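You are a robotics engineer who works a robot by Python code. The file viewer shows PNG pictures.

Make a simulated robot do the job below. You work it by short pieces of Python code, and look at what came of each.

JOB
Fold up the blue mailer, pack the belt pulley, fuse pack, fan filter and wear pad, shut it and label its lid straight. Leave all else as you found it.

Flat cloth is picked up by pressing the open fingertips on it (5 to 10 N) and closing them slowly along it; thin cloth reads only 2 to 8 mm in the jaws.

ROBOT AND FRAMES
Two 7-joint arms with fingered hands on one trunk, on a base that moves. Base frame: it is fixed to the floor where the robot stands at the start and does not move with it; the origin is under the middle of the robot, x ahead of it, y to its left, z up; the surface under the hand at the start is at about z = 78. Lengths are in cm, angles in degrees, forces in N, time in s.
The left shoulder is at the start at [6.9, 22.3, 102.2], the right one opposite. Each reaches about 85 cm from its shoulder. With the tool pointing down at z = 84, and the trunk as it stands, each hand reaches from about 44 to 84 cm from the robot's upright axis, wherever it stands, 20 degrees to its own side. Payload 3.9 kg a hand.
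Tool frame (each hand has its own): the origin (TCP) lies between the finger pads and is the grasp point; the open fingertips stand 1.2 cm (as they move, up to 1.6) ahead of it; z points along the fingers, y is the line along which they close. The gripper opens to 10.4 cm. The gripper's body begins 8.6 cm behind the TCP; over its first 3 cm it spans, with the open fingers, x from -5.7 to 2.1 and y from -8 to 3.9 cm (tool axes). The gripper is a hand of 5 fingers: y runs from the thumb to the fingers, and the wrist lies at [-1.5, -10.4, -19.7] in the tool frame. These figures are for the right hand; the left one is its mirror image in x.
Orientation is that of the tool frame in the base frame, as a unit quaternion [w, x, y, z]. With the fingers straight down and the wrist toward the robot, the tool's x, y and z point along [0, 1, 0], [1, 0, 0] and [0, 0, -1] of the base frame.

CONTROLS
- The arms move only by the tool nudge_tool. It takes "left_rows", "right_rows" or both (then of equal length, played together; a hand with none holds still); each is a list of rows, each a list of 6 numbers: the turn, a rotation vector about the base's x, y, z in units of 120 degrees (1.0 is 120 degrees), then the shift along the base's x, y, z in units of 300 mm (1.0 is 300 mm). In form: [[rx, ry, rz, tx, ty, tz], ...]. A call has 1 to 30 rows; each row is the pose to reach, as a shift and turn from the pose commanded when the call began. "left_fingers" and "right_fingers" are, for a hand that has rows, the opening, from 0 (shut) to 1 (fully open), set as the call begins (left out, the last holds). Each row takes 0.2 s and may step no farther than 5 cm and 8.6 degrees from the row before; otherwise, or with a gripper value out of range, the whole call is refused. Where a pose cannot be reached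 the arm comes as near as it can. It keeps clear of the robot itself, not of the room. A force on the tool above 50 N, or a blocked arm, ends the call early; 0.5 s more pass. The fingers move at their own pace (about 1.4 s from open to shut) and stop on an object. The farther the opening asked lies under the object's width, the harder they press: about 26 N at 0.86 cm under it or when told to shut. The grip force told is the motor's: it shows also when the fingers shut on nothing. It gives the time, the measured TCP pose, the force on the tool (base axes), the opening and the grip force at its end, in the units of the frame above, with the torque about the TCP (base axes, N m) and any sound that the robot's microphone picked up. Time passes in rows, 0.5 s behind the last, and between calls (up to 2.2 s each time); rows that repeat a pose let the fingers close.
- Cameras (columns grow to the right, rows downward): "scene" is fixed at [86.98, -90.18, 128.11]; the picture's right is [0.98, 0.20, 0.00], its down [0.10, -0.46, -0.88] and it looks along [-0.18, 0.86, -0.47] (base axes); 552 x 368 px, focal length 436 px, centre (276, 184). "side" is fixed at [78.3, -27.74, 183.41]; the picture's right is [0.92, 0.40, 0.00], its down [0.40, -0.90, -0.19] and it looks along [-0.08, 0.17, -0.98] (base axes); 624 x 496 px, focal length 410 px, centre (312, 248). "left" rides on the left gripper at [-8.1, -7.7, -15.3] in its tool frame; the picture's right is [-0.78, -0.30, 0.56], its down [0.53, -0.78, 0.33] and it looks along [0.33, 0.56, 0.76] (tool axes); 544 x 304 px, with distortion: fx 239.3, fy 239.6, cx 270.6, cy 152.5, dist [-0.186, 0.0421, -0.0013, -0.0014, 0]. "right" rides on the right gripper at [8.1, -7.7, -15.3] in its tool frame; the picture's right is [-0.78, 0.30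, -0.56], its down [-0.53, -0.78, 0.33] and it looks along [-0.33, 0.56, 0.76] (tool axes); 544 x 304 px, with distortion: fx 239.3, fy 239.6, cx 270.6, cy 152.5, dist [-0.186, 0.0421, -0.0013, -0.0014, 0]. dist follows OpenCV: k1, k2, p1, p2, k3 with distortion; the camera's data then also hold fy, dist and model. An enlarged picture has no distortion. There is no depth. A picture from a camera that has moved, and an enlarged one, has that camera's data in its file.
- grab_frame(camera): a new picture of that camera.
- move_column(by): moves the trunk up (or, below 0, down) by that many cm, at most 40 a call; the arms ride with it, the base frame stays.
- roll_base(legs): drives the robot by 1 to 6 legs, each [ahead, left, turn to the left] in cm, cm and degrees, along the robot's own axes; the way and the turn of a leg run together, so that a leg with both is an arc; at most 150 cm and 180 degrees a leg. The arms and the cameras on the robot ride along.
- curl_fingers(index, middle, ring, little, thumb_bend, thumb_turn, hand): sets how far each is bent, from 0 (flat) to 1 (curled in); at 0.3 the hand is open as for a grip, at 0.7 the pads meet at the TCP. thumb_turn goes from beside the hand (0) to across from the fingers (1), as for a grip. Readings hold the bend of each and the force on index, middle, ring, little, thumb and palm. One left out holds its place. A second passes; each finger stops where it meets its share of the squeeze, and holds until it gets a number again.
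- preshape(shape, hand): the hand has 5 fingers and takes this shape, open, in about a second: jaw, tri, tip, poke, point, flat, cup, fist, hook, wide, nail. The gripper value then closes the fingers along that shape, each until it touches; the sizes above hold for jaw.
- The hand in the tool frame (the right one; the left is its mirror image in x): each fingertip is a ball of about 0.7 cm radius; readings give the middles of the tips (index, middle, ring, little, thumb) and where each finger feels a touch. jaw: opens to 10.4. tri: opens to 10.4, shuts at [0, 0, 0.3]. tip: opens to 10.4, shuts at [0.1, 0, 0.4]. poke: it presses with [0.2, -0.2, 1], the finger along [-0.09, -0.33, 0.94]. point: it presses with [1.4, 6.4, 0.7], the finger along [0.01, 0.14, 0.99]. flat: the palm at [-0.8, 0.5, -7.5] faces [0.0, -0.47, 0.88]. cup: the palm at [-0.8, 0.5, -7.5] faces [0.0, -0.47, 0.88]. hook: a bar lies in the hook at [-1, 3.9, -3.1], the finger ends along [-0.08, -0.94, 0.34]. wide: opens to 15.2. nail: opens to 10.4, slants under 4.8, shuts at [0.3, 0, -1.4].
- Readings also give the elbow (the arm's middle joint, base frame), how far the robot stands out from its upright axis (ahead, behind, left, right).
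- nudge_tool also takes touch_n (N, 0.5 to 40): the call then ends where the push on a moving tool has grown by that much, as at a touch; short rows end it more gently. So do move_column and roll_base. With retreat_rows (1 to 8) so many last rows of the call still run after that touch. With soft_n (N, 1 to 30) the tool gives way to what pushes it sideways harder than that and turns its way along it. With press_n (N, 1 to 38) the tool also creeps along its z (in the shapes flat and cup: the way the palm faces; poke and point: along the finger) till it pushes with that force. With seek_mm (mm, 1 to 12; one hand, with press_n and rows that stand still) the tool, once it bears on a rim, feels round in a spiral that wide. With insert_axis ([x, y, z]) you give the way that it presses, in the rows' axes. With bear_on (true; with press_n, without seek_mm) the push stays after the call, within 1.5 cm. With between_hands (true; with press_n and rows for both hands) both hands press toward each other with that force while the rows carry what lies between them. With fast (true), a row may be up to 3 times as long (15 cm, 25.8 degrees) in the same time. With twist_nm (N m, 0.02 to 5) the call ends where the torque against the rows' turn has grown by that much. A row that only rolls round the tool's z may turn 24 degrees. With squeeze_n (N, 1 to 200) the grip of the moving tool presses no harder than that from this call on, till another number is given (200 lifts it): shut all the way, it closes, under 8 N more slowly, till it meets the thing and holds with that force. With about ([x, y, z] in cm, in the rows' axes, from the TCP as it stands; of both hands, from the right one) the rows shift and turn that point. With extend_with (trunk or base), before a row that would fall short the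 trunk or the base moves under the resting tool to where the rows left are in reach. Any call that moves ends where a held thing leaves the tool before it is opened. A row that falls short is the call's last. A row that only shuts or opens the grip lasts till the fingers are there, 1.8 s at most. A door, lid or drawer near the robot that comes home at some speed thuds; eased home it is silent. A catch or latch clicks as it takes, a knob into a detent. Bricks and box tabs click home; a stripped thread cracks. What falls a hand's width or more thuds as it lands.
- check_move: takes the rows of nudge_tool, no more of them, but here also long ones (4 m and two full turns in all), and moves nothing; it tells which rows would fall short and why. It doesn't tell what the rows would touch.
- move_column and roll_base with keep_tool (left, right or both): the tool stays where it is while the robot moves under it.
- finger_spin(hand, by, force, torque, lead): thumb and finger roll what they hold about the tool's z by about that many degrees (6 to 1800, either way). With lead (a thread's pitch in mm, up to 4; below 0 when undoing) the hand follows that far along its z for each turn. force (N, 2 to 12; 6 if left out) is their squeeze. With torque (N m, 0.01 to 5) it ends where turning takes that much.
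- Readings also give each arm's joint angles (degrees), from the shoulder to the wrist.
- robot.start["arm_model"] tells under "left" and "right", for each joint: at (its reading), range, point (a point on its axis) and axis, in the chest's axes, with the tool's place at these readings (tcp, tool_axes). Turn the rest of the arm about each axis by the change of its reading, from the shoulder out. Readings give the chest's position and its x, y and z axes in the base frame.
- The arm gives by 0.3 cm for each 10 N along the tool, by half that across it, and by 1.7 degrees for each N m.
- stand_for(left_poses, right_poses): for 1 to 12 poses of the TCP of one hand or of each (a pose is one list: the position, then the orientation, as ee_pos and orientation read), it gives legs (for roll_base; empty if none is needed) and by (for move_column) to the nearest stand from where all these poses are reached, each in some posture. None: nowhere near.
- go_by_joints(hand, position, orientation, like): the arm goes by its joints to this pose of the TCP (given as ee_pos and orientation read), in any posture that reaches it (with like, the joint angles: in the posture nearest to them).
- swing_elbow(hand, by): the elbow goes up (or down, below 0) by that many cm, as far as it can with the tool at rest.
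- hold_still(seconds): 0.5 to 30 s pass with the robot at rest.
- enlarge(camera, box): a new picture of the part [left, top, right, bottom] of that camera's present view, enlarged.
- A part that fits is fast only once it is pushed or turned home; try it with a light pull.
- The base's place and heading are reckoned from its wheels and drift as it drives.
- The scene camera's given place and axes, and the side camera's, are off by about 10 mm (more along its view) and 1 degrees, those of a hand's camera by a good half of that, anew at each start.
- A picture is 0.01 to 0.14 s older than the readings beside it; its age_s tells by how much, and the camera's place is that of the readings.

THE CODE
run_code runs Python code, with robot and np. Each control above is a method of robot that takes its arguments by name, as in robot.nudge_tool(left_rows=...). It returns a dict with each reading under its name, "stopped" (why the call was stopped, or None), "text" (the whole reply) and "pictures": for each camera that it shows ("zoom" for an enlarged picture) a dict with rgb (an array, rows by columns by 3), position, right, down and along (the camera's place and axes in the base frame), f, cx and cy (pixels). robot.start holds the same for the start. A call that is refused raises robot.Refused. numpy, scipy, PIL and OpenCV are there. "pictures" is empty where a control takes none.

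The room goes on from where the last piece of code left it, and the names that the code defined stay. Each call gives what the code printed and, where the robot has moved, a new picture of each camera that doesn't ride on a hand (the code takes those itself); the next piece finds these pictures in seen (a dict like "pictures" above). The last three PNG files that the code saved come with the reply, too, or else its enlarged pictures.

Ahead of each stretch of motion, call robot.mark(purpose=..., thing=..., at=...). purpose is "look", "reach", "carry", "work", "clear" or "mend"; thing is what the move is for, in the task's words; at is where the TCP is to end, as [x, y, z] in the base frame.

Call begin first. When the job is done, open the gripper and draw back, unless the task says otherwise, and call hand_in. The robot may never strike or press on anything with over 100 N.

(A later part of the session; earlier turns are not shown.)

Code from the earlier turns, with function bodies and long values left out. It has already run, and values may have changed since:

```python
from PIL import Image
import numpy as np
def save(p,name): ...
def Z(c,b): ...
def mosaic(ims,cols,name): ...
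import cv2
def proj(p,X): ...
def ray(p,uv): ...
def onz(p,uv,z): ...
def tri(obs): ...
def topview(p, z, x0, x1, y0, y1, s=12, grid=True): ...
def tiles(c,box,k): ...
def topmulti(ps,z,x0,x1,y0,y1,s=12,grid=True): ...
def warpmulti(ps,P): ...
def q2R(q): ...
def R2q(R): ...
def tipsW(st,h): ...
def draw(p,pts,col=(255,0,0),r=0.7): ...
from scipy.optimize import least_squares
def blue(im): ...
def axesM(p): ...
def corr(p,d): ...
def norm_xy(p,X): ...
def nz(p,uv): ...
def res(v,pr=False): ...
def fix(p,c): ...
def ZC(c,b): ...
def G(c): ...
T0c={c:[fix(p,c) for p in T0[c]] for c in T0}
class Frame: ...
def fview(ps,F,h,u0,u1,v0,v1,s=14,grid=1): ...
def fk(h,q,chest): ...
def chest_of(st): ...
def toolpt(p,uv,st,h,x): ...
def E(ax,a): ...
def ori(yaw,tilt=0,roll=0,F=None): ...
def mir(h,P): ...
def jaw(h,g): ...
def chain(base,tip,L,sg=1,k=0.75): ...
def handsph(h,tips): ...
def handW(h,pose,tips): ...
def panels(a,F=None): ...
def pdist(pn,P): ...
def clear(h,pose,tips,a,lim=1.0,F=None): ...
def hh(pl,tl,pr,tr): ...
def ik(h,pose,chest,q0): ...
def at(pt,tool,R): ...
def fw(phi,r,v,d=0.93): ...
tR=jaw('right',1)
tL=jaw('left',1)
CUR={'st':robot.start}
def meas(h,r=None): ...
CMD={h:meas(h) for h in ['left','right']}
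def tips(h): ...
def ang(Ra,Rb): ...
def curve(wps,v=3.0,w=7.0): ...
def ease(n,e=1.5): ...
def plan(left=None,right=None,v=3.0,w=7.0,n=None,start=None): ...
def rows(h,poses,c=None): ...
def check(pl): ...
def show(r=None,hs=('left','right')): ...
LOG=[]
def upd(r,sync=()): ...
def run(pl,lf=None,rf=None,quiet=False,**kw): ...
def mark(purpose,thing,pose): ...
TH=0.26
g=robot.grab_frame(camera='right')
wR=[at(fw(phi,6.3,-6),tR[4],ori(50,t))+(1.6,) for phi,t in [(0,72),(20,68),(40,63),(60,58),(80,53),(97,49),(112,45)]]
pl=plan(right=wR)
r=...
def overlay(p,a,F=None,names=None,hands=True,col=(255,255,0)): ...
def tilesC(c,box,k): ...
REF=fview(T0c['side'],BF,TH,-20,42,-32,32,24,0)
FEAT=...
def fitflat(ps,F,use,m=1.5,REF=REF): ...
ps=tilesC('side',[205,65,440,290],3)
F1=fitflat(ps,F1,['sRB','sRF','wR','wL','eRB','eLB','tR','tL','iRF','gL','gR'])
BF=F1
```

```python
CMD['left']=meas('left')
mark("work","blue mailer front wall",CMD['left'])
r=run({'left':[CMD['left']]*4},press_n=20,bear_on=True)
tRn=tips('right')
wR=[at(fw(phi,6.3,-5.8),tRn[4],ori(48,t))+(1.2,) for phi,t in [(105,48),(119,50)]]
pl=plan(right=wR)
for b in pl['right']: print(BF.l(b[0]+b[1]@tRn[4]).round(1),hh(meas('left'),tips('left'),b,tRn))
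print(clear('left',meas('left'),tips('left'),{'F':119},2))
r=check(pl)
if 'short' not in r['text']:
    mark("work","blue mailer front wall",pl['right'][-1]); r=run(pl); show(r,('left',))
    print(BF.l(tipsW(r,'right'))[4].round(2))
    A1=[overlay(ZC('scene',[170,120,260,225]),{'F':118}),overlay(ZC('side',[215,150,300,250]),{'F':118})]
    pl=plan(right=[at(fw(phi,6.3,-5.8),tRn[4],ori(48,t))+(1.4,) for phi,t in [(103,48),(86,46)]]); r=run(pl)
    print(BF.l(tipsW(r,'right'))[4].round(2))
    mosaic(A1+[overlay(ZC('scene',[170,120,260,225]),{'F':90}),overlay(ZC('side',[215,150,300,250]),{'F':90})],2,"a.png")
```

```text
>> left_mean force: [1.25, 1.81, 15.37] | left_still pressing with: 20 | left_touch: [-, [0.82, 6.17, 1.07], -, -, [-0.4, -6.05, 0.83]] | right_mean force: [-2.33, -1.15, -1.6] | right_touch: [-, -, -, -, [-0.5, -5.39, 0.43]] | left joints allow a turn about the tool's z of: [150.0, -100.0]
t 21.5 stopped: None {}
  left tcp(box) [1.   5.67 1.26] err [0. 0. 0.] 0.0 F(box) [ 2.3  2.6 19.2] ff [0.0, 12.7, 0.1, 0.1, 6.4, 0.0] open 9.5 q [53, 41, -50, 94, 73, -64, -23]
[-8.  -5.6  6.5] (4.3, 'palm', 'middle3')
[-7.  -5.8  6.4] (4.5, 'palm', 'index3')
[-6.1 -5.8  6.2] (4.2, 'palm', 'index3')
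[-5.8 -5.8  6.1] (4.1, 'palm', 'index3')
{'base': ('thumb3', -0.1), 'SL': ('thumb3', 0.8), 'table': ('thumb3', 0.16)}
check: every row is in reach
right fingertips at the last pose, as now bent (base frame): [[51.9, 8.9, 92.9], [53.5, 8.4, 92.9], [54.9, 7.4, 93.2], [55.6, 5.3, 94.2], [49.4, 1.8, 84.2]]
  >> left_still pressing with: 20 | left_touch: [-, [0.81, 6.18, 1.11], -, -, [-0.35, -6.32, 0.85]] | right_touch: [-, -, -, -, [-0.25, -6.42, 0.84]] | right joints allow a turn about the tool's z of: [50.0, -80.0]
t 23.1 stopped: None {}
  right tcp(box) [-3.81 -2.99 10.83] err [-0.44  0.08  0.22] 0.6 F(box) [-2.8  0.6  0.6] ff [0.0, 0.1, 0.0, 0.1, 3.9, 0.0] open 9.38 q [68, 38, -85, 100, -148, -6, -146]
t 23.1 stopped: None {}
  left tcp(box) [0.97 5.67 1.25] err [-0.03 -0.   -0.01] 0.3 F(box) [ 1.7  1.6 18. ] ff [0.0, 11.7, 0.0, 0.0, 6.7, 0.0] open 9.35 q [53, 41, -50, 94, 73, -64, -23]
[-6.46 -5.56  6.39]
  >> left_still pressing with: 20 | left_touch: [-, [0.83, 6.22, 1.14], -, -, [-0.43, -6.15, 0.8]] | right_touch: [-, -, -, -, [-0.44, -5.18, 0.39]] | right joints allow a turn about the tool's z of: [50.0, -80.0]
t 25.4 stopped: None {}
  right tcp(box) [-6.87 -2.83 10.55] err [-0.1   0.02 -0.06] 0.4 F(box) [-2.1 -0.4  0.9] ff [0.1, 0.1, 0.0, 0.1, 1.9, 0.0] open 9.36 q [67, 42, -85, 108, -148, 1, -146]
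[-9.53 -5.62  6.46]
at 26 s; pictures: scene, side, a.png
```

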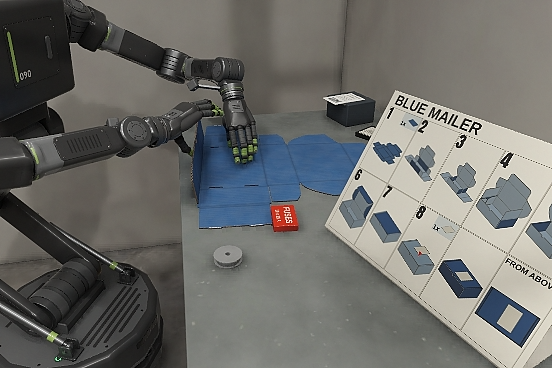

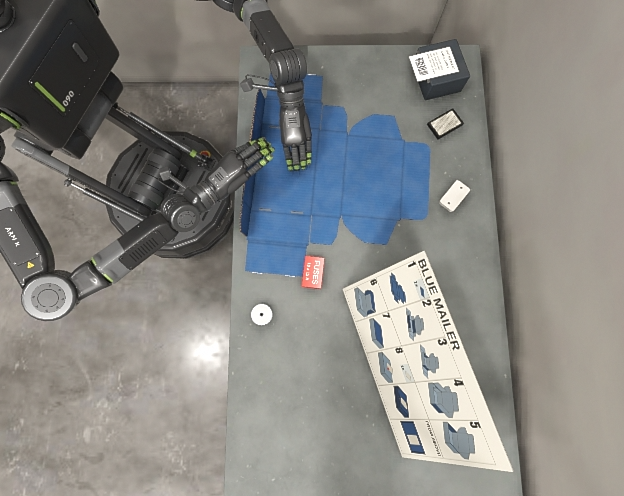

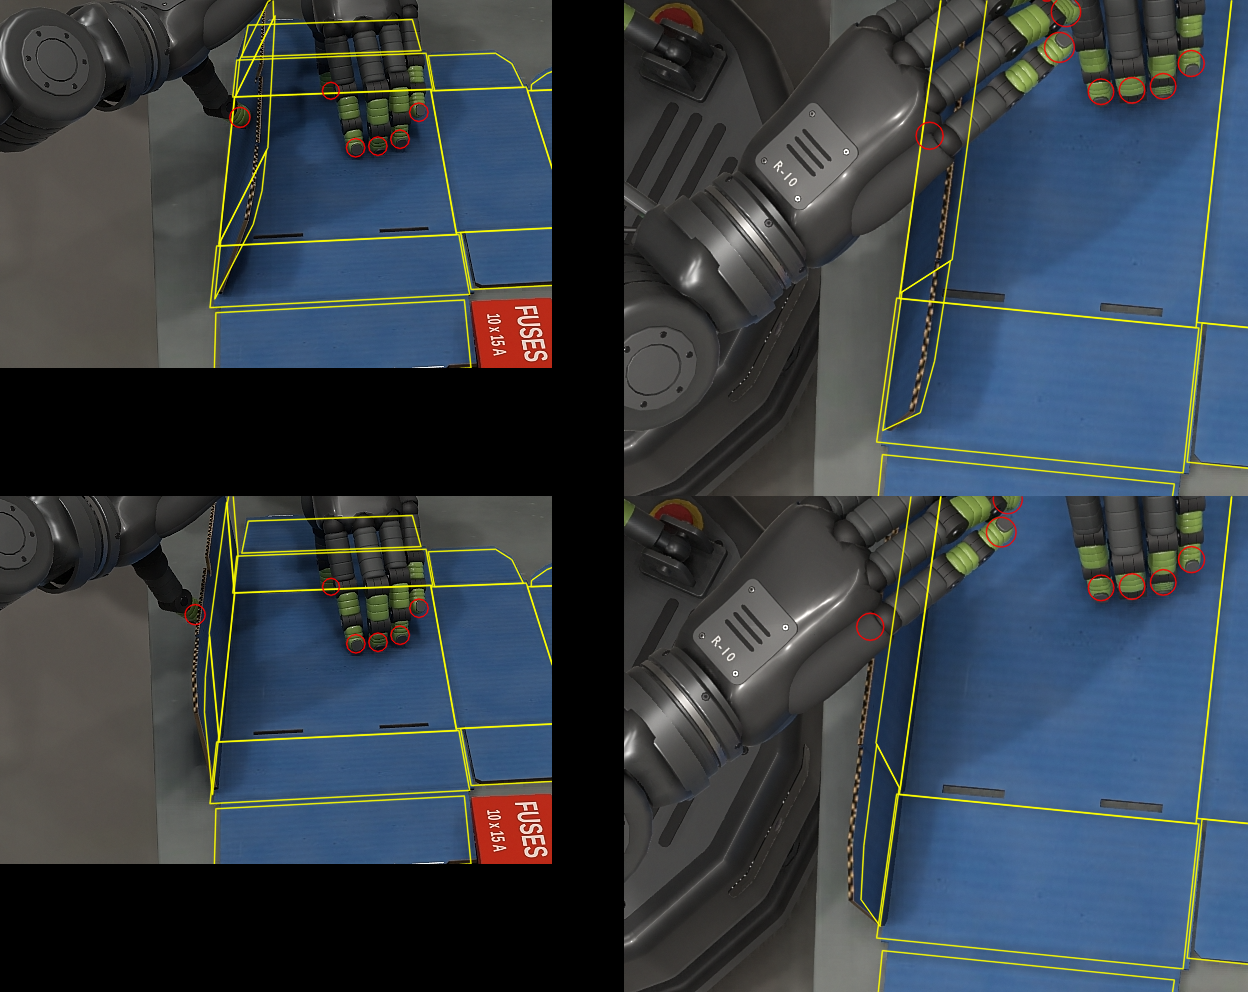

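```python
ps=tilesC('side',[205,65,440,290],3)
BF=fitflat(ps,BF,['sRB','sRF','wR','wL','eRB','eLB','tR','tL','iRF','gL','gR'])
print(BF.l(tipsW(CUR['st'],'right'))[4].round(2))
tRn=tips('right'); CMD['right']=meas('right')
for phi in [130,135,140,145]: print(phi,clear('left',meas('left'),tips('left'),{'F':phi},2))
wR=[at(fw(phi,6.3,-5.7),tRn[4],ori(y,t))+(1.4,) for phi,y,t in [(103,40,46),(118,32,45),(131,25,43),(144,20,40)]]
pl=plan(right=wR)
for b in pl['right']: print(BF.l(b[0]+b[1]@tRn[4]).round(1),hh(meas('left'),tips('left'),b,tRn))
print(clear('right',pl['right'][-1],tRn,{'F':144},2))
r=check(pl)
```

```text
sRB 0.17 -0.04 0.98; sRF 0.17 -0.12 0.52; wR 0.17 0.08 0.99; wL -0.04 0.12 1.0; eRB 0.21 0.04 1.0; eLB -0.04 0.0 1.0; tR 0.12 0.17 1.0; tL 0.04 0.17 1.0; iRF 0.29 -0.12 1.0; gL 0.0 0.04 0.99; gR 0.17 0.0 1.0; 
shift [ 0.08 -0.08  0.37] res 0.03
[-9.65 -5.48  6.46]
130 {'base': ('thumb3', -0.07), 'F': ('thumb1', 1.25), 'FL': ('thumb1', 1.83), 'SL': ('thumb3', 0.76), 'table': ('thumb3', 0.19)}
135 {'base': ('thumb3', -0.07), 'F': ('thumb1', 0.88), 'FL': ('thumb2', 1.52), 'SL': ('thumb3', 0.76), 'table': ('thumb3', 0.19)}
140 {'base': ('thumb3', -0.07), 'F': ('thumb2', 0.55), 'FL': ('thumb2', 1.18), 'SL': ('thumb3', 0.76), 'table': ('thumb3', 0.19)}
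145 {'base': ('thumb3', -0.07), 'F': ('thumb2', 0.18), 'FL': ('thumb2', 0.77), 'SL': ('thumb3', 0.76), 'table': ('thumb3', 0.19)}
[-9.3 -5.5  6.5] (4.8, 'palm', 'middle3')
[-8.2 -5.7  6.5] (4.4, 'palm', 'index3')
[-7.2 -5.7  6.5] (4.1, 'palm', 'index3')
[-6.2 -5.7  6.2] (3.9, 'palm', 'index3')
[-5.3 -5.7  5.9] (3.8, 'middle1', 'index3')
[-4.5 -5.7  5.4] (3.6, 'middle1', 'index3')
[-3.7 -5.7  4.8] (3.6, 'middle1', 'index3')
[-3.5 -5.7  4.6] (3.6, 'middle1', 'index3')
{'F': ('thumb3', 0.02)}
check: every row is in reach
right fingertips at the last pose, as now bent (base frame): [[58.4, 8.5, 89.8], [59.6, 7.2, 89.8], [60.4, 5.7, 90.1], [60.3, 3.7, 91.4], [51.8, 2.5, 82.6]]
at 30 s; pictures: scene, side, 119_zoom.png, 120_zoom.png, 121_zoom.png
```

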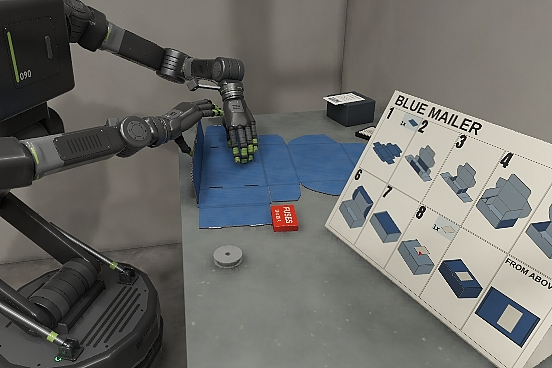

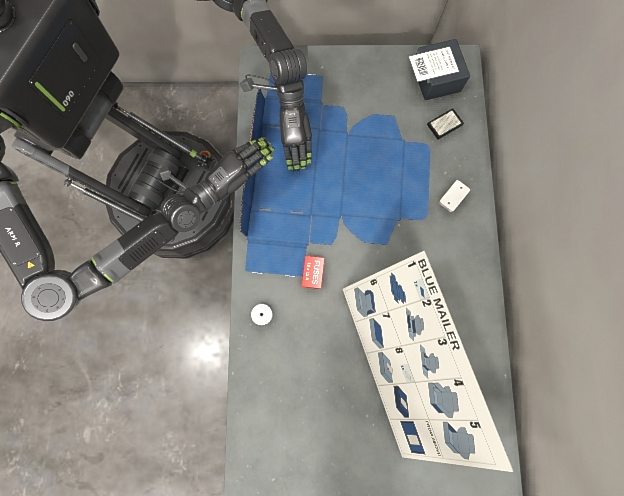

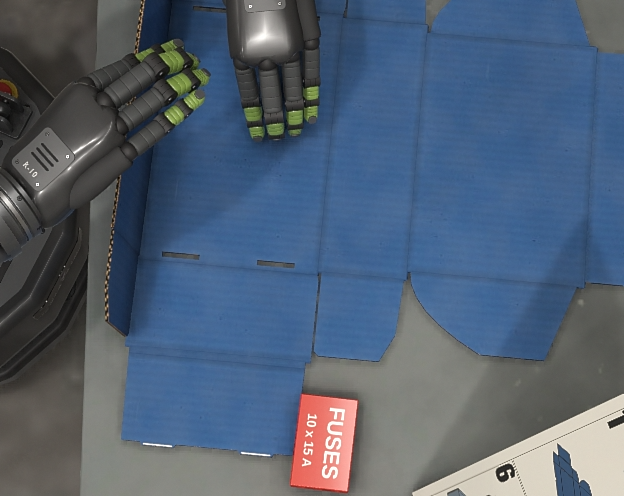

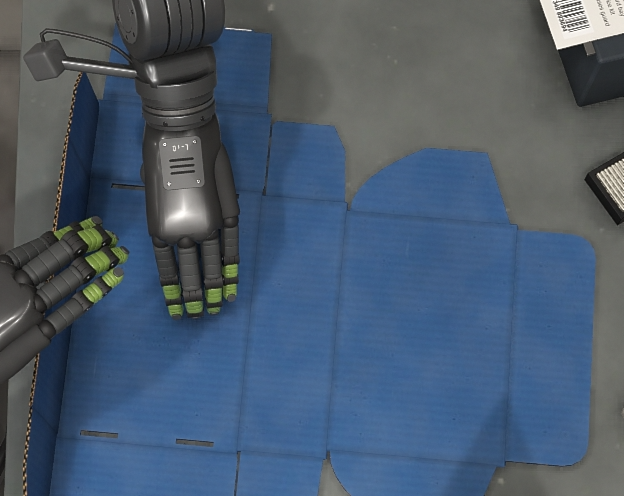

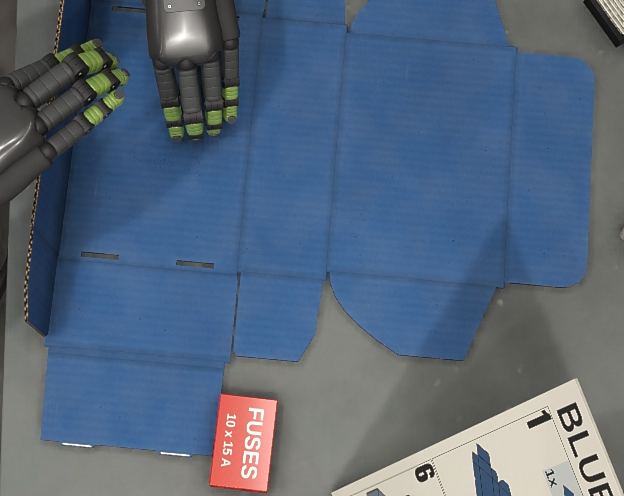

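```python
mark("work","blue mailer front wall",pl['right'][-1]); r=run(pl); show(r,('left',))
print(BF.l(tipsW(r,'right'))[4].round(2))
A1=[overlay(ZC('scene',[170,120,260,225]),{'F':140}),overlay(ZC('side',[215,150,300,250]),{'F':140})]
pl=plan(right=[at(fw(phi,6.3,-5.7),tRn[4],ori(y,t))+(1.6,) for phi,y,t in [(125,24,40),(105,30,40),(86,36,40)]]); r=run(pl)
print(BF.l(tipsW(r,'right'))[4].round(2))
mosaic(A1+[overlay(ZC('scene',[170,120,260,225]),{'F':90}),overlay(ZC('side',[215,150,300,250]),{'F':90})],2,"a.png")
```

```text
>> left_still pressing with: 20 | left_touch: [-, [0.84, 6.27, 1.07], -, -, [-0.34, -6.1, 0.87]] | right_touch: [-, -, -, -, [-0.33, -6.4, 0.83]] | right joints allow a turn about the tool's z of: [0.0, -110.0]
t 32.7 stopped: None {}
  right tcp(box) [ 0.34 -4.32  8.7 ] err [-0.19 -0.    0.45] 0.9 F(box) [-7.3  1.5  6.7] ff [0.0, 0.1, 0.0, 0.0, 9.5, 0.0] open 9.37 q [36, 16, -44, 105, -164, 40, -162]
t 32.7 stopped: None {}
  left tcp(box) [0.86 5.87 1.26] err [-0.09  0.13  0.  ] 0.3 F(box) [ 2.5  3.  19.4] ff [0.0, 11.5, 0.0, 0.0, 7.8, 0.0] open 9.38 q [53, 41, -50, 94, 73, -64, -23]
[-3.87 -5.57  5.02]
  >> left_still pressing with: 20 | left_touch: [-, [0.81, 6.24, 1.07], -, -, [-0.42, -6.16, 0.78]] | right_touch: [-, -, -, -, [-0.36, -5.08, 0.36]] | right joints allow a turn about the tool's z of: [30.0, -10.0]
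t 34.8 stopped: None {}
  right tcp(box) [-5.82 -3.36 10.03] err [ 0.1  -0.09  0.01] 0.4 F(box) [-0.4  0.   0. ] ff [0.0, 0.0, 0.0, 0.1, 0.8, 0.0] open 9.25 q [47, 35, -59, 113, -143, 26, -162]
[-9.24 -5.85  6.33]
at 35 s; pictures: scene, side, a.png
```

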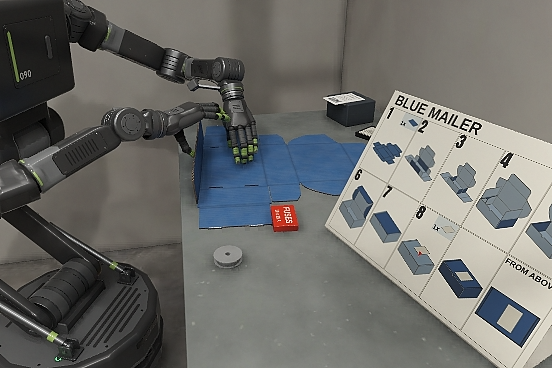

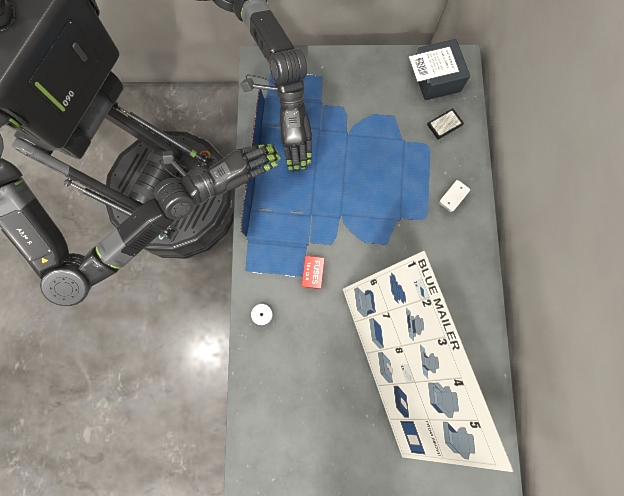

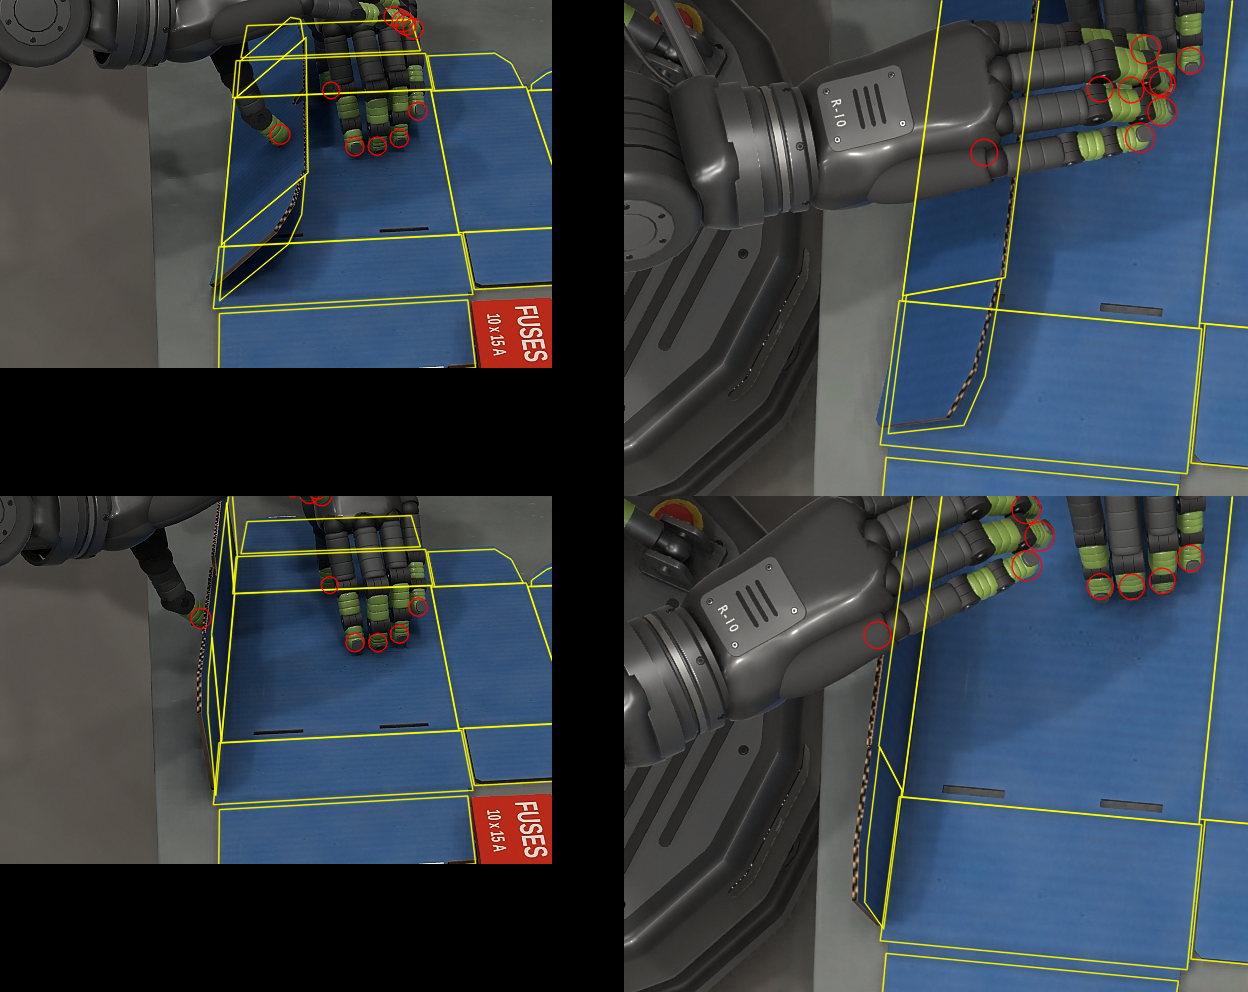

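```python
for t in LOG:
    for l in t.split('\n'):
        if any(k in l for k in ['fingertips','_touch','_bend','time_s']): print(l)
    print()
mosaic([ZC('scene',[225,135,265,168])['rgb'],ZC('scene',[170,132,205,162])['rgb'],ZC('left',[190,125,290,185])['rgb'],ZC('left',[250,235,340,300])['rgb']],2,"a.png")
```

```text
time_s: 1.6
left_bend: [0.3, 0.3, 0.3, 0.3, 0.3, 0.97]
left_fingertips: [[-0.62, 5.78, 0.26], [1.1, 5.86, 0.39], [2.78, 5.94, 0.0], [4.4, 5.62, -1.85], [0.0, -5.96, 0.19]]
right_bend: [0.3, 0.3, 0.3, 0.3, 0.3, 0.97]
right_fingertips: [[0.64, 5.79, 0.22], [-1.08, 5.88, 0.39], [-2.8, 5.96, 0.0], [-4.32, 5.66, -1.88], [0.03, -5.88, 0.14]]

time_s: 6.6
left_bend: [0.3, 0.3, 0.3, 0.3, 0.3, 0.97]
left_fingertips: [[-0.62, 5.78, 0.26], [1.1, 5.86, 0.39], [2.78, 5.94, 0.0], [4.4, 5.62, -1.85], [0.0, -5.96, 0.19]]
right_bend: [0.3, 0.3, 0.3, 0.3, 0.3, 0.97]
right_fingertips: [[0.64, 5.79, 0.22], [-1.08, 5.88, 0.39], [-2.8, 5.96, 0.0], [-4.32, 5.66, -1.88], [0.03, -6.0, 0.21]]
right_touch: [-, -, -, -, [-0.34, -4.28, -2.32]]

time_s: 7.8
left_bend: [0.3, 0.3, 0.3, 0.3, 0.3, 0.97]
left_fingertips: [[-0.62, 5.78, 0.26], [1.11, 5.93, 0.32], [2.78, 5.94, 0.0], [4.4, 5.62, -1.85], [0.0, -5.96, 0.19]]
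left_touch: [-, [0.83, 6.21, 1.19], -, -, -]
right_bend: [0.3, 0.3, 0.3, 0.3, 0.3, 0.97]
right_fingertips: [[0.64, 5.79, 0.22], [-1.08, 5.88, 0.39], [-2.8, 5.96, 0.0], [-4.32, 5.66, -1.88], [0.03, -6.0, 0.21]]

time_s: 10.5
left_bend: [0.3, 0.29, 0.3, 0.3, 0.03, 0.99]
left_fingertips: [[-0.62, 5.78, 0.26], [1.15, 6.1, 0.31], [2.78, 5.94, 0.0], [4.4, 5.62, -1.85], [-0.07, -5.97, 0.08]]
left_touch: [-, [0.66, 6.52, 1.08], -, -, [-0.12, -5.99, 0.79]]
right_bend: [0.3, 0.3, 0.3, 0.3, 0.35, 0.96]
right_fingertips: [[0.64, 5.79, 0.22], [-1.08, 5.88, 0.39], [-2.8, 5.96, 0.0], [-4.32, 5.66, -1.88], [0.06, -6.03, 0.11]]
right_touch: [-, -, -, -, [-0.26, -5.71, 0.51]]

time_s: 21.5
left_bend: [0.3, 0.3, 0.3, 0.3, 0.37, 0.97]
left_fingertips: [[-0.62, 5.78, 0.26], [1.07, 5.84, 0.36], [2.78, 5.94, 0.0], [4.4, 5.62, -1.85], [-0.08, -5.64, 0.18]]
left_touch: [-, [0.82, 6.17, 1.07], -, -, [-0.4, -6.05, 0.83]]
right_bend: [0.3, 0.3, 0.3, 0.3, 0.38, 0.97]
right_fingertips: [[0.64, 5.79, 0.22], [-1.08, 5.88, 0.39], [-2.8, 5.96, 0.0], [-4.32, 5.66, -1.88], [-0.01, -5.82, 0.1]]
right_touch: [-, -, -, -, [-0.5, -5.39, 0.43]]

time_s: 23.1
left_bend: [0.3, 0.3, 0.3, 0.3, 0.38, 0.97]
left_fingertips: [[-0.62, 5.78, 0.26], [1.07, 5.84, 0.36], [2.78, 5.94, 0.0], [4.4, 5.62, -1.85], [-0.01, -5.61, 0.16]]
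left_touch: [-, [0.81, 6.18, 1.11], -, -, [-0.35, -6.32, 0.85]]
right_bend: [0.3, 0.3, 0.3, 0.3, 0.38, 0.96]
right_fingertips: [[0.64, 5.79, 0.22], [-1.08, 5.88, 0.39], [-2.8, 5.96, 0.0], [-4.32, 5.66, -1.88], [0.19, -5.77, 0.05]]
right_touch: [-, -, -, -, [-0.25, -6.42, 0.84]]

time_s: 25.4
left_bend: [0.3, 0.3, 0.3, 0.3, 0.38, 0.97]
left_fingertips: [[-0.62, 5.78, 0.26], [1.07, 5.84, 0.36], [2.78, 5.94, 0.0], [4.4, 5.62, -1.85], [-0.01, -5.61, 0.16]]
left_touch: [-, [0.83, 6.22, 1.14], -, -, [-0.43, -6.15, 0.8]]
right_bend: [0.3, 0.3, 0.3, 0.3, 0.38, 0.97]
right_fingertips: [[0.64, 5.79, 0.22], [-1.08, 5.88, 0.39], [-2.8, 5.96, 0.0], [-4.32, 5.66, -1.88], [0.08, -5.62, 0.07]]
right_touch: [-, -, -, -, [-0.44, -5.18, 0.39]]

time_s: 32.7
left_bend: [0.3, 0.3, 0.3, 0.3, 0.38, 0.97]
left_fingertips: [[-0.62, 5.78, 0.26], [1.05, 5.96, 0.38], [2.78, 5.94, 0.0], [4.4, 5.62, -1.85], [0.06, -5.48, 0.13]]
left_touch: [-, [0.84, 6.27, 1.07], -, -, [-0.34, -6.1, 0.87]]
right_bend: [0.3, 0.3, 0.3, 0.3, 0.38, 0.96]
right_fingertips: [[0.64, 5.79, 0.22], [-1.08, 5.88, 0.39], [-2.8, 5.96, 0.0], [-4.32, 5.66, -1.88], [0.24, -5.73, 0.08]]
right_touch: [-, -, -, -, [-0.33, -6.4, 0.83]]

time_s: 34.8
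left_bend: [0.3, 0.3, 0.3, 0.3, 0.38, 0.97]
left_fingertips: [[-0.62, 5.78, 0.26], [1.1, 5.9, 0.46], [2.78, 5.94, 0.0], [4.4, 5.62, -1.85], [-0.06, -5.62, 0.1]]
left_touch: [-, [0.81, 6.24, 1.07], -, -, [-0.42, -6.16, 0.78]]
right_bend: [0.3, 0.3, 0.3, 0.3, 0.38, 0.97]
right_fingertips: [[0.64, 5.79, 0.22], [-1.08, 5.88, 0.39], [-2.8, 5.96, 0.0], [-4.32, 5.66, -1.88], [0.02, -5.62, 0.11]]
right_touch: [-, -, -, -, [-0.36, -5.08, 0.36]]
at 38 s; pictures: a.png
```

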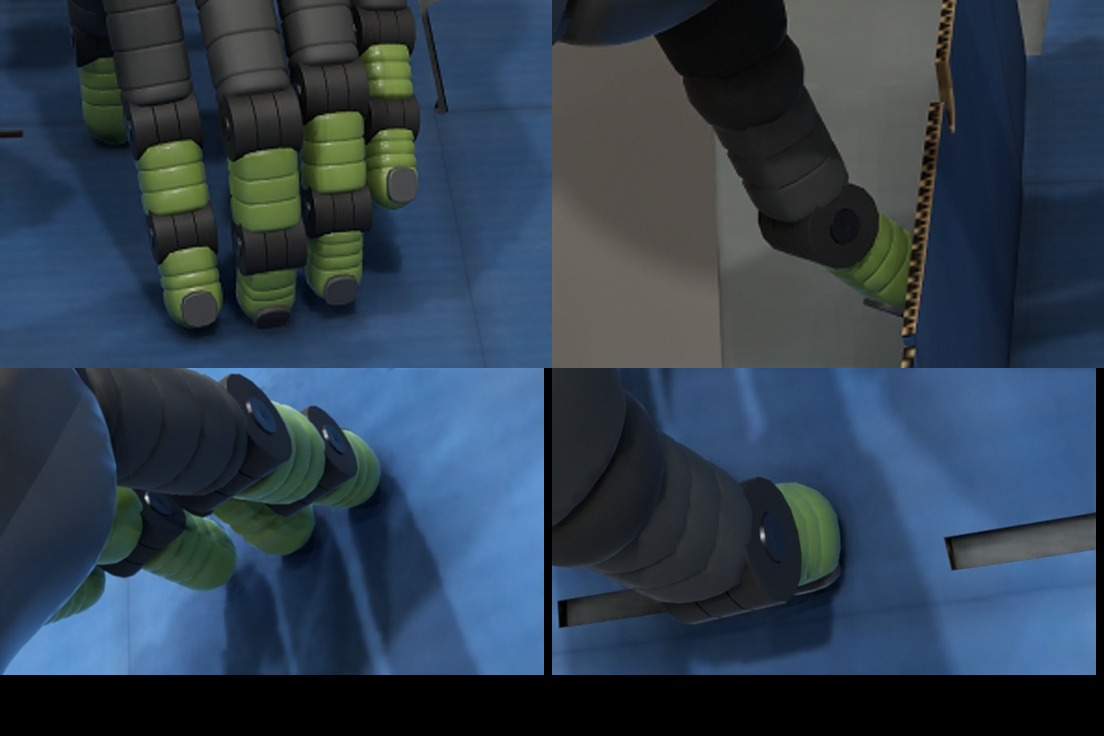

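```python
g=G('right'); im=(255*(g['rgb']/255.)**0.6).astype(np.uint8); Image.fromarray(im).resize((1088,608),Image.LANCZOS).save("a.png")
g2=G('left'); im=(255*(g2['rgb']/255.)**0.7).astype(np.uint8); Image.fromarray(im).resize((1088,608),Image.LANCZOS).save("b.png")
print(g['position'],g['along'])
sc=G('scene'); sd=G('side')
for z in [10,20,30]: print(z,onz(sd,(233,200),z).round(1),onz(sc,(163,320),z).round(1))
```

```text
[33.91730333 -3.96019437 94.646655  ] [ 0.7968702   0.55892438 -0.22936293]
10 [22.   9.9 10. ] [22.1 14.7 10. ]
20 [25.3  7.8 20. ] [27.6  5.9 20. ]
30 [28.5  5.6 30. ] [33.  -2.9 30. ]
at 41 s; pictures: a.png, b.png
```

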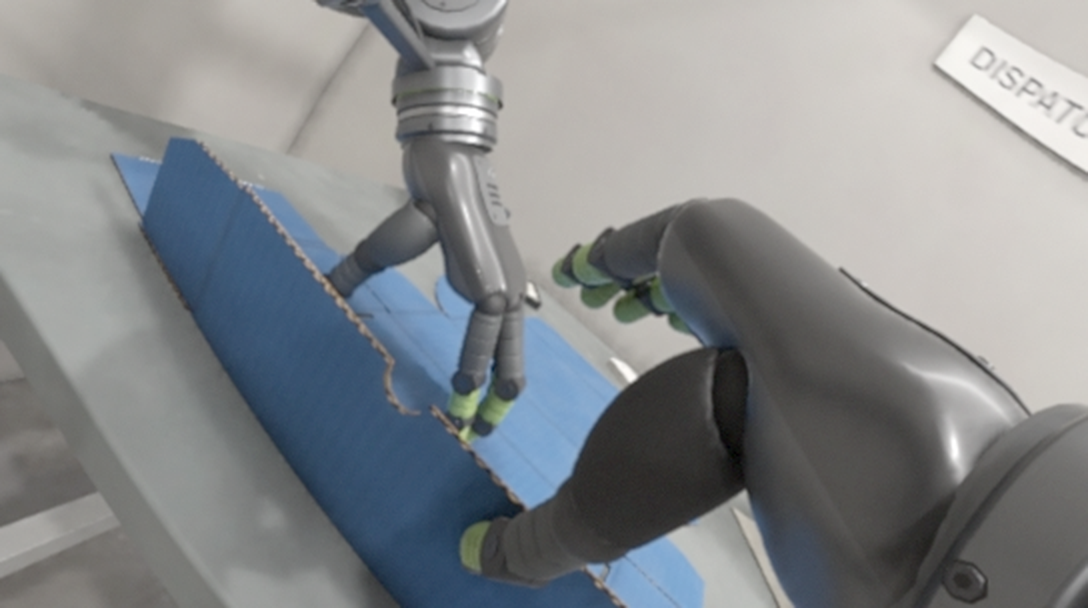

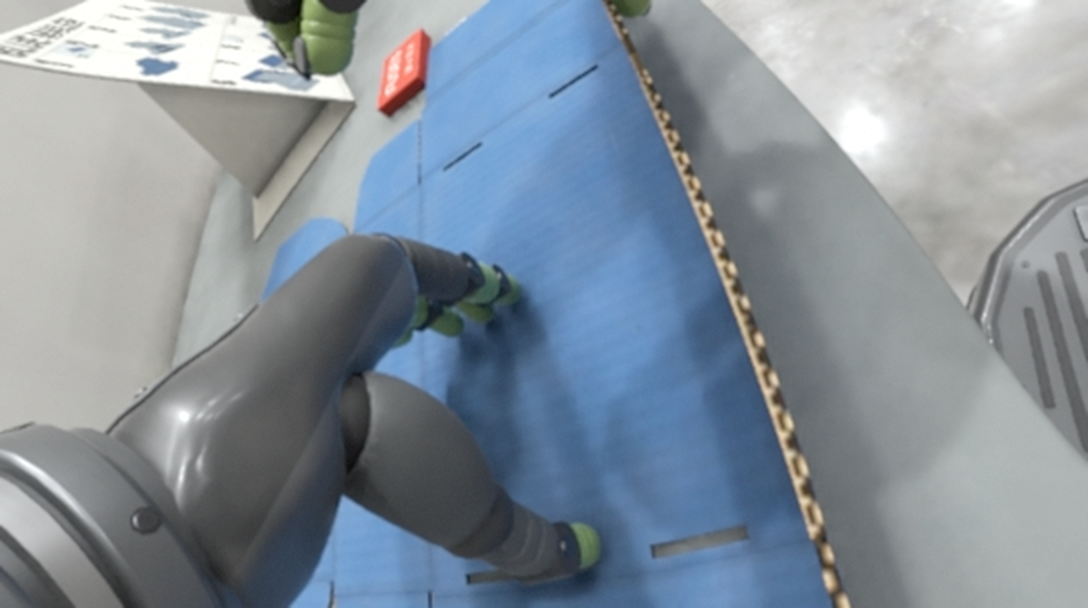

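```python
CMD['left']=meas('left'); CMD['right']=meas('right')
tRn=tips('right'); tLn=tips('left')
wR=[at(BF.w([-12.3,-6.5,7.0]),tRn[4],ori(38,38))+(1.6,),at(BF.w([-13.5,-12,11.0]),tRn[4],ori(55,30)),(BF.w([-11.5,-14,14.5]),ori(72,22))]
wL=[(CMD['left'][0]+[0,0,2.0],CMD['left'][1],1.5),(BF.w([4,12,7]),ori(-72,-2)),(BF.w([7.5,21,9]),ori(-63,-5))]
pl=plan(wL,wR)
for a,b in zip(pl['left'],pl['right']): print(clear('left',a,tLn,{'F':73}),clear('right',b,tRn,{'F':73}),hh(a,tLn,b,tRn))
r=check(pl)
if 'short' not in r['text']:
    mark("clear","blue mailer front wall",pl['right'][-1]); run(pl,lf=1.0,rf=1.0)
    mosaic([overlay(ZC('scene',[170,120,260,225]),{'F':73}),overlay(ZC('side',[215,80,330,170]),{'F':73})],2,"a.png")
    robot.mark(purpose="reach",thing="blue mailer back wall",at=[66.,32.,80.])
    r=upd(robot.roll_base(legs=[[11,3,8]]),('left','right')); show(); print(r['robot x, y, heading'],r['chest position'],r['chest axes'])
    r=upd(robot.preshape(shape='flat',hand='right'),('left','right')); print(r['right_fingertips'],r['right_bend'])
    r=upd(robot.preshape(shape='point',hand='left'),('left','right')); print(r['left_fingertips'],r['left_bend']); show()
```

```text
{'base': ('middle3', 0.52), 'table': ('middle3', 0.78)} {'F': ('thumb3', -0.78)} (3.9, 'palm', 'index3')
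{} {'F': ('thumb3', 0.55)} (4.6, 'palm', 'middle3')
{} {} (6.5, 'index1', 'middle3')
{} {} (10.5, 'index1', 'middle3')
{} {} (14.9, 'index1', 'middle3')
{} {} (18.9, 'index1', 'ring3')
{} {} (23.0, 'index1', 'ring3')
{} {} (27.4, 'index1', 'ring3')
{} {} (29.0, 'index1', 'ring3')
check: every row is in reach
left fingertips at the last pose, as now bent (base frame): [[57.1, 27.0, 84.7], [58.3, 28.2, 84.6], [59.6, 29.3, 84.9], [60.6, 30.4, 86.8], [49.3, 35.4, 86.2]]
right fingertips at the last pose, as now bent (base frame): [[46.1, -2.4, 94.4], [47.8, -2.2, 94.4], [49.5, -2.4, 94.7], [51.0, -3.3, 96.4], [46.7, -13.0, 90.4]]
  >> left joints allow a turn about the tool's z of: [90.0, -200.0] | right joints allow a turn about the tool's z of: [360.0, -20.0]
t 46.8 stopped: None {}
  left tcp(box) [ 7.53 21.06  7.74] err [ 0.03  0.06 -1.26] 1.7 F(box) [ 0.3 -0.2  0.4] ff [0.0, 0.0, 0.0, 0.1, 0.1, 0.0] open 10.17 q [59, 54, -45, 88, 81, -75, -22]
  right tcp(box) [-11.5  -13.88  14.56] err [-0.    0.12  0.06] 0.5 F(box) [ 0.3 -0.2  0.8] ff [0.1, 0.0, 0.1, 0.1, 0.0, 0.0] open 9.78 q [127, 34, -147, 97, -160, -42, -112]
t 49.0 stopped: None {}
  left tcp(box) [16.42 29.66  7.71] err [0. 0. 0.] 0.0 F(box) [-0.7 -0.6  1.3] ff [0.0, 0.0, 0.0, 0.0, 0.0, 0.1] open 10.17 q [59, 54, -45, 88, 81, -75, -22]
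  right tcp(box) [ 2.52 -7.61 14.67] err [0. 0. 0.] 0.0 F(box) [-0.6 -0.9  0.3] ff [0.0, 0.1, 0.1, 0.1, 0.0, 0.0] open 9.78 q [127, 34, -147, 97, -160, -42, -112]
[10.27, 3.67, 8.0] [10.59, 3.84, 111.57] [[0.9855, 0.1417, -0.0938], [-0.1424, 0.9898, -0.0005], [0.0928, 0.0139, 0.9956]]
[[1.32, 9.26, -1.94], [-1.05, 10.44, -1.74], [-3.22, 9.43, -2.08], [-5.26, 7.26, -3.18], [4.72, 5.22, -4.32]] [0.02, 0.02, 0.04, 0.06, 0.33, 0.12]
[[-1.29, 5.99, 0.16], [1.03, -0.71, -5.45], [2.51, -0.99, -5.92], [3.71, -1.01, -6.13], [-1.91, 3.3, -2.71]] [0.28, 0.98, 0.98, 0.96, 0.98, 0.58]
t 51.6 stopped: None {}
  left tcp(box) [16.51 29.79  7.65] err [0. 0. 0.] 0.0 F(box) [-0.1 -0.5  0.7] ff [0.0, 0.1, 0.0, 0.0, 0.0, 0.1] open 0.0 q [59, 54, -45, 88, 81, -75, -22]
  right tcp(box) [ 2.52 -7.68 14.55] err [0. 0. 0.] 0.0 F(box) [ 0.5 -0.8  1.1] ff [0.0, 0.1, 0.0, 0.1, 0.0, 0.1] open 9.58 q [127, 34, -147, 97, -160, -42, -112]
at 52 s; pictures: scene, side, a.png
```

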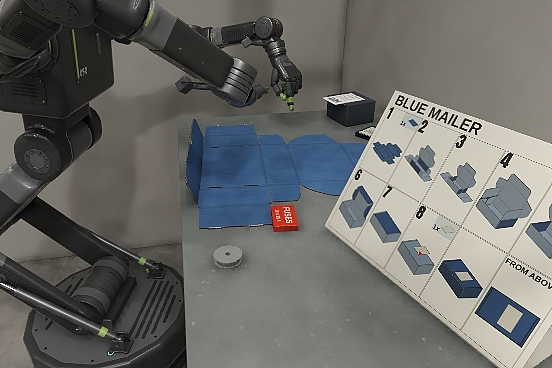

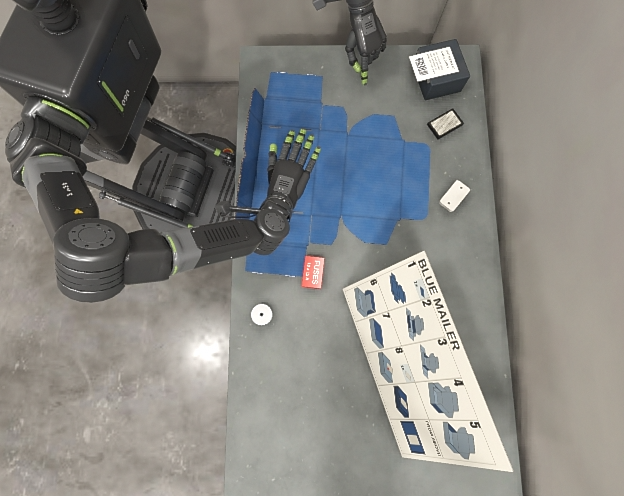

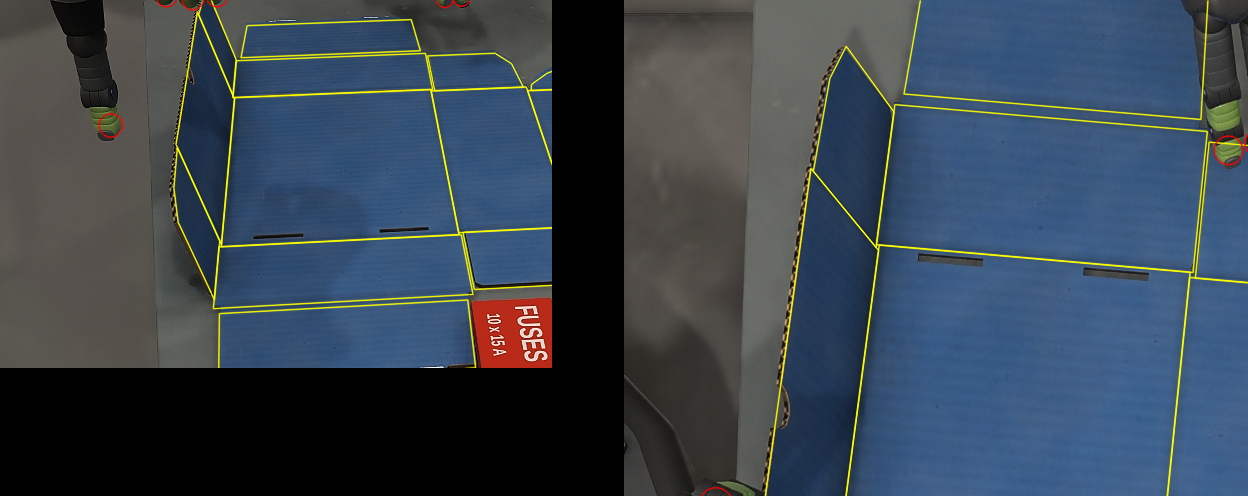

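```python
psS=tilesC('side',[205,65,440,290],3)
Fs=fitflat(psS,BF,['sLB','wR','wL','eLB','tR','tL','iLB','gL','gR']); print(Fs.o,Fs.a)
psL=tilesC('left',[0,0,544,304],2.5); psR=tilesC('right',[0,0,544,304],2.5)
mosaic([fview(psL,Fs,TH,-12,42,-32,32,10),fview(psR,Fs,TH,-12,42,-32,32,10)],2,"a.png")
try:
    Fl=fitflat(psL,Fs,['sLB','sRB','wR','wL','eRB','eLB','tR','tL','gL','gR'],1.0); print(Fl.o,Fl.a)
except Exception as e: print(e)
A=[overlay(ZC('side',b),{'F':72},Fs,names=['none']) for b in [[340,45,390,90],[262,122,322,170]]]+[overlay(ZC('scene',b),{'F':72},Fs,names=['none']) for b in [[260,60,335,115],[205,70,280,120]]]
mosaic(A,2,"b.png")
```

```text
sLB 1.5 1.5 -1.48; wR 0.0 0.0 0.99; wL 0.0 0.0 1.0; eLB 0.0 0.0 1.0; tR 0.0 0.0 1.0; tL 0.0 0.0 1.0; iLB -0.04 0.0 1.0; gL 0.0 0.0 0.99; gR 0.0 0.0 1.0; 
shift [-0.   -0.01  0.02] res 0.03
[53.22893417  9.04574722 78.        ] 18.700438238517865
sLB 0.0 -0.08 0.89; sRB 1.0 1.0 -15.79; wR 1.0 1.0 -0.45; wL 0.12 0.08 1.0; eRB 1.0 1.0 -0.41; eLB 0.08 0.04 1.0; tR 0.58 1.0 0.5; tL 0.17 0.08 0.99; gL 0.08 0.12 0.99; gR 1.0 1.0 -4.21; 
shift [ 0.33 -0.16  0.78] res 0.63
[53.58847634  9.00050058 78.        ] 19.484032163334668
at 52 s; pictures: a.png, b.png
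```

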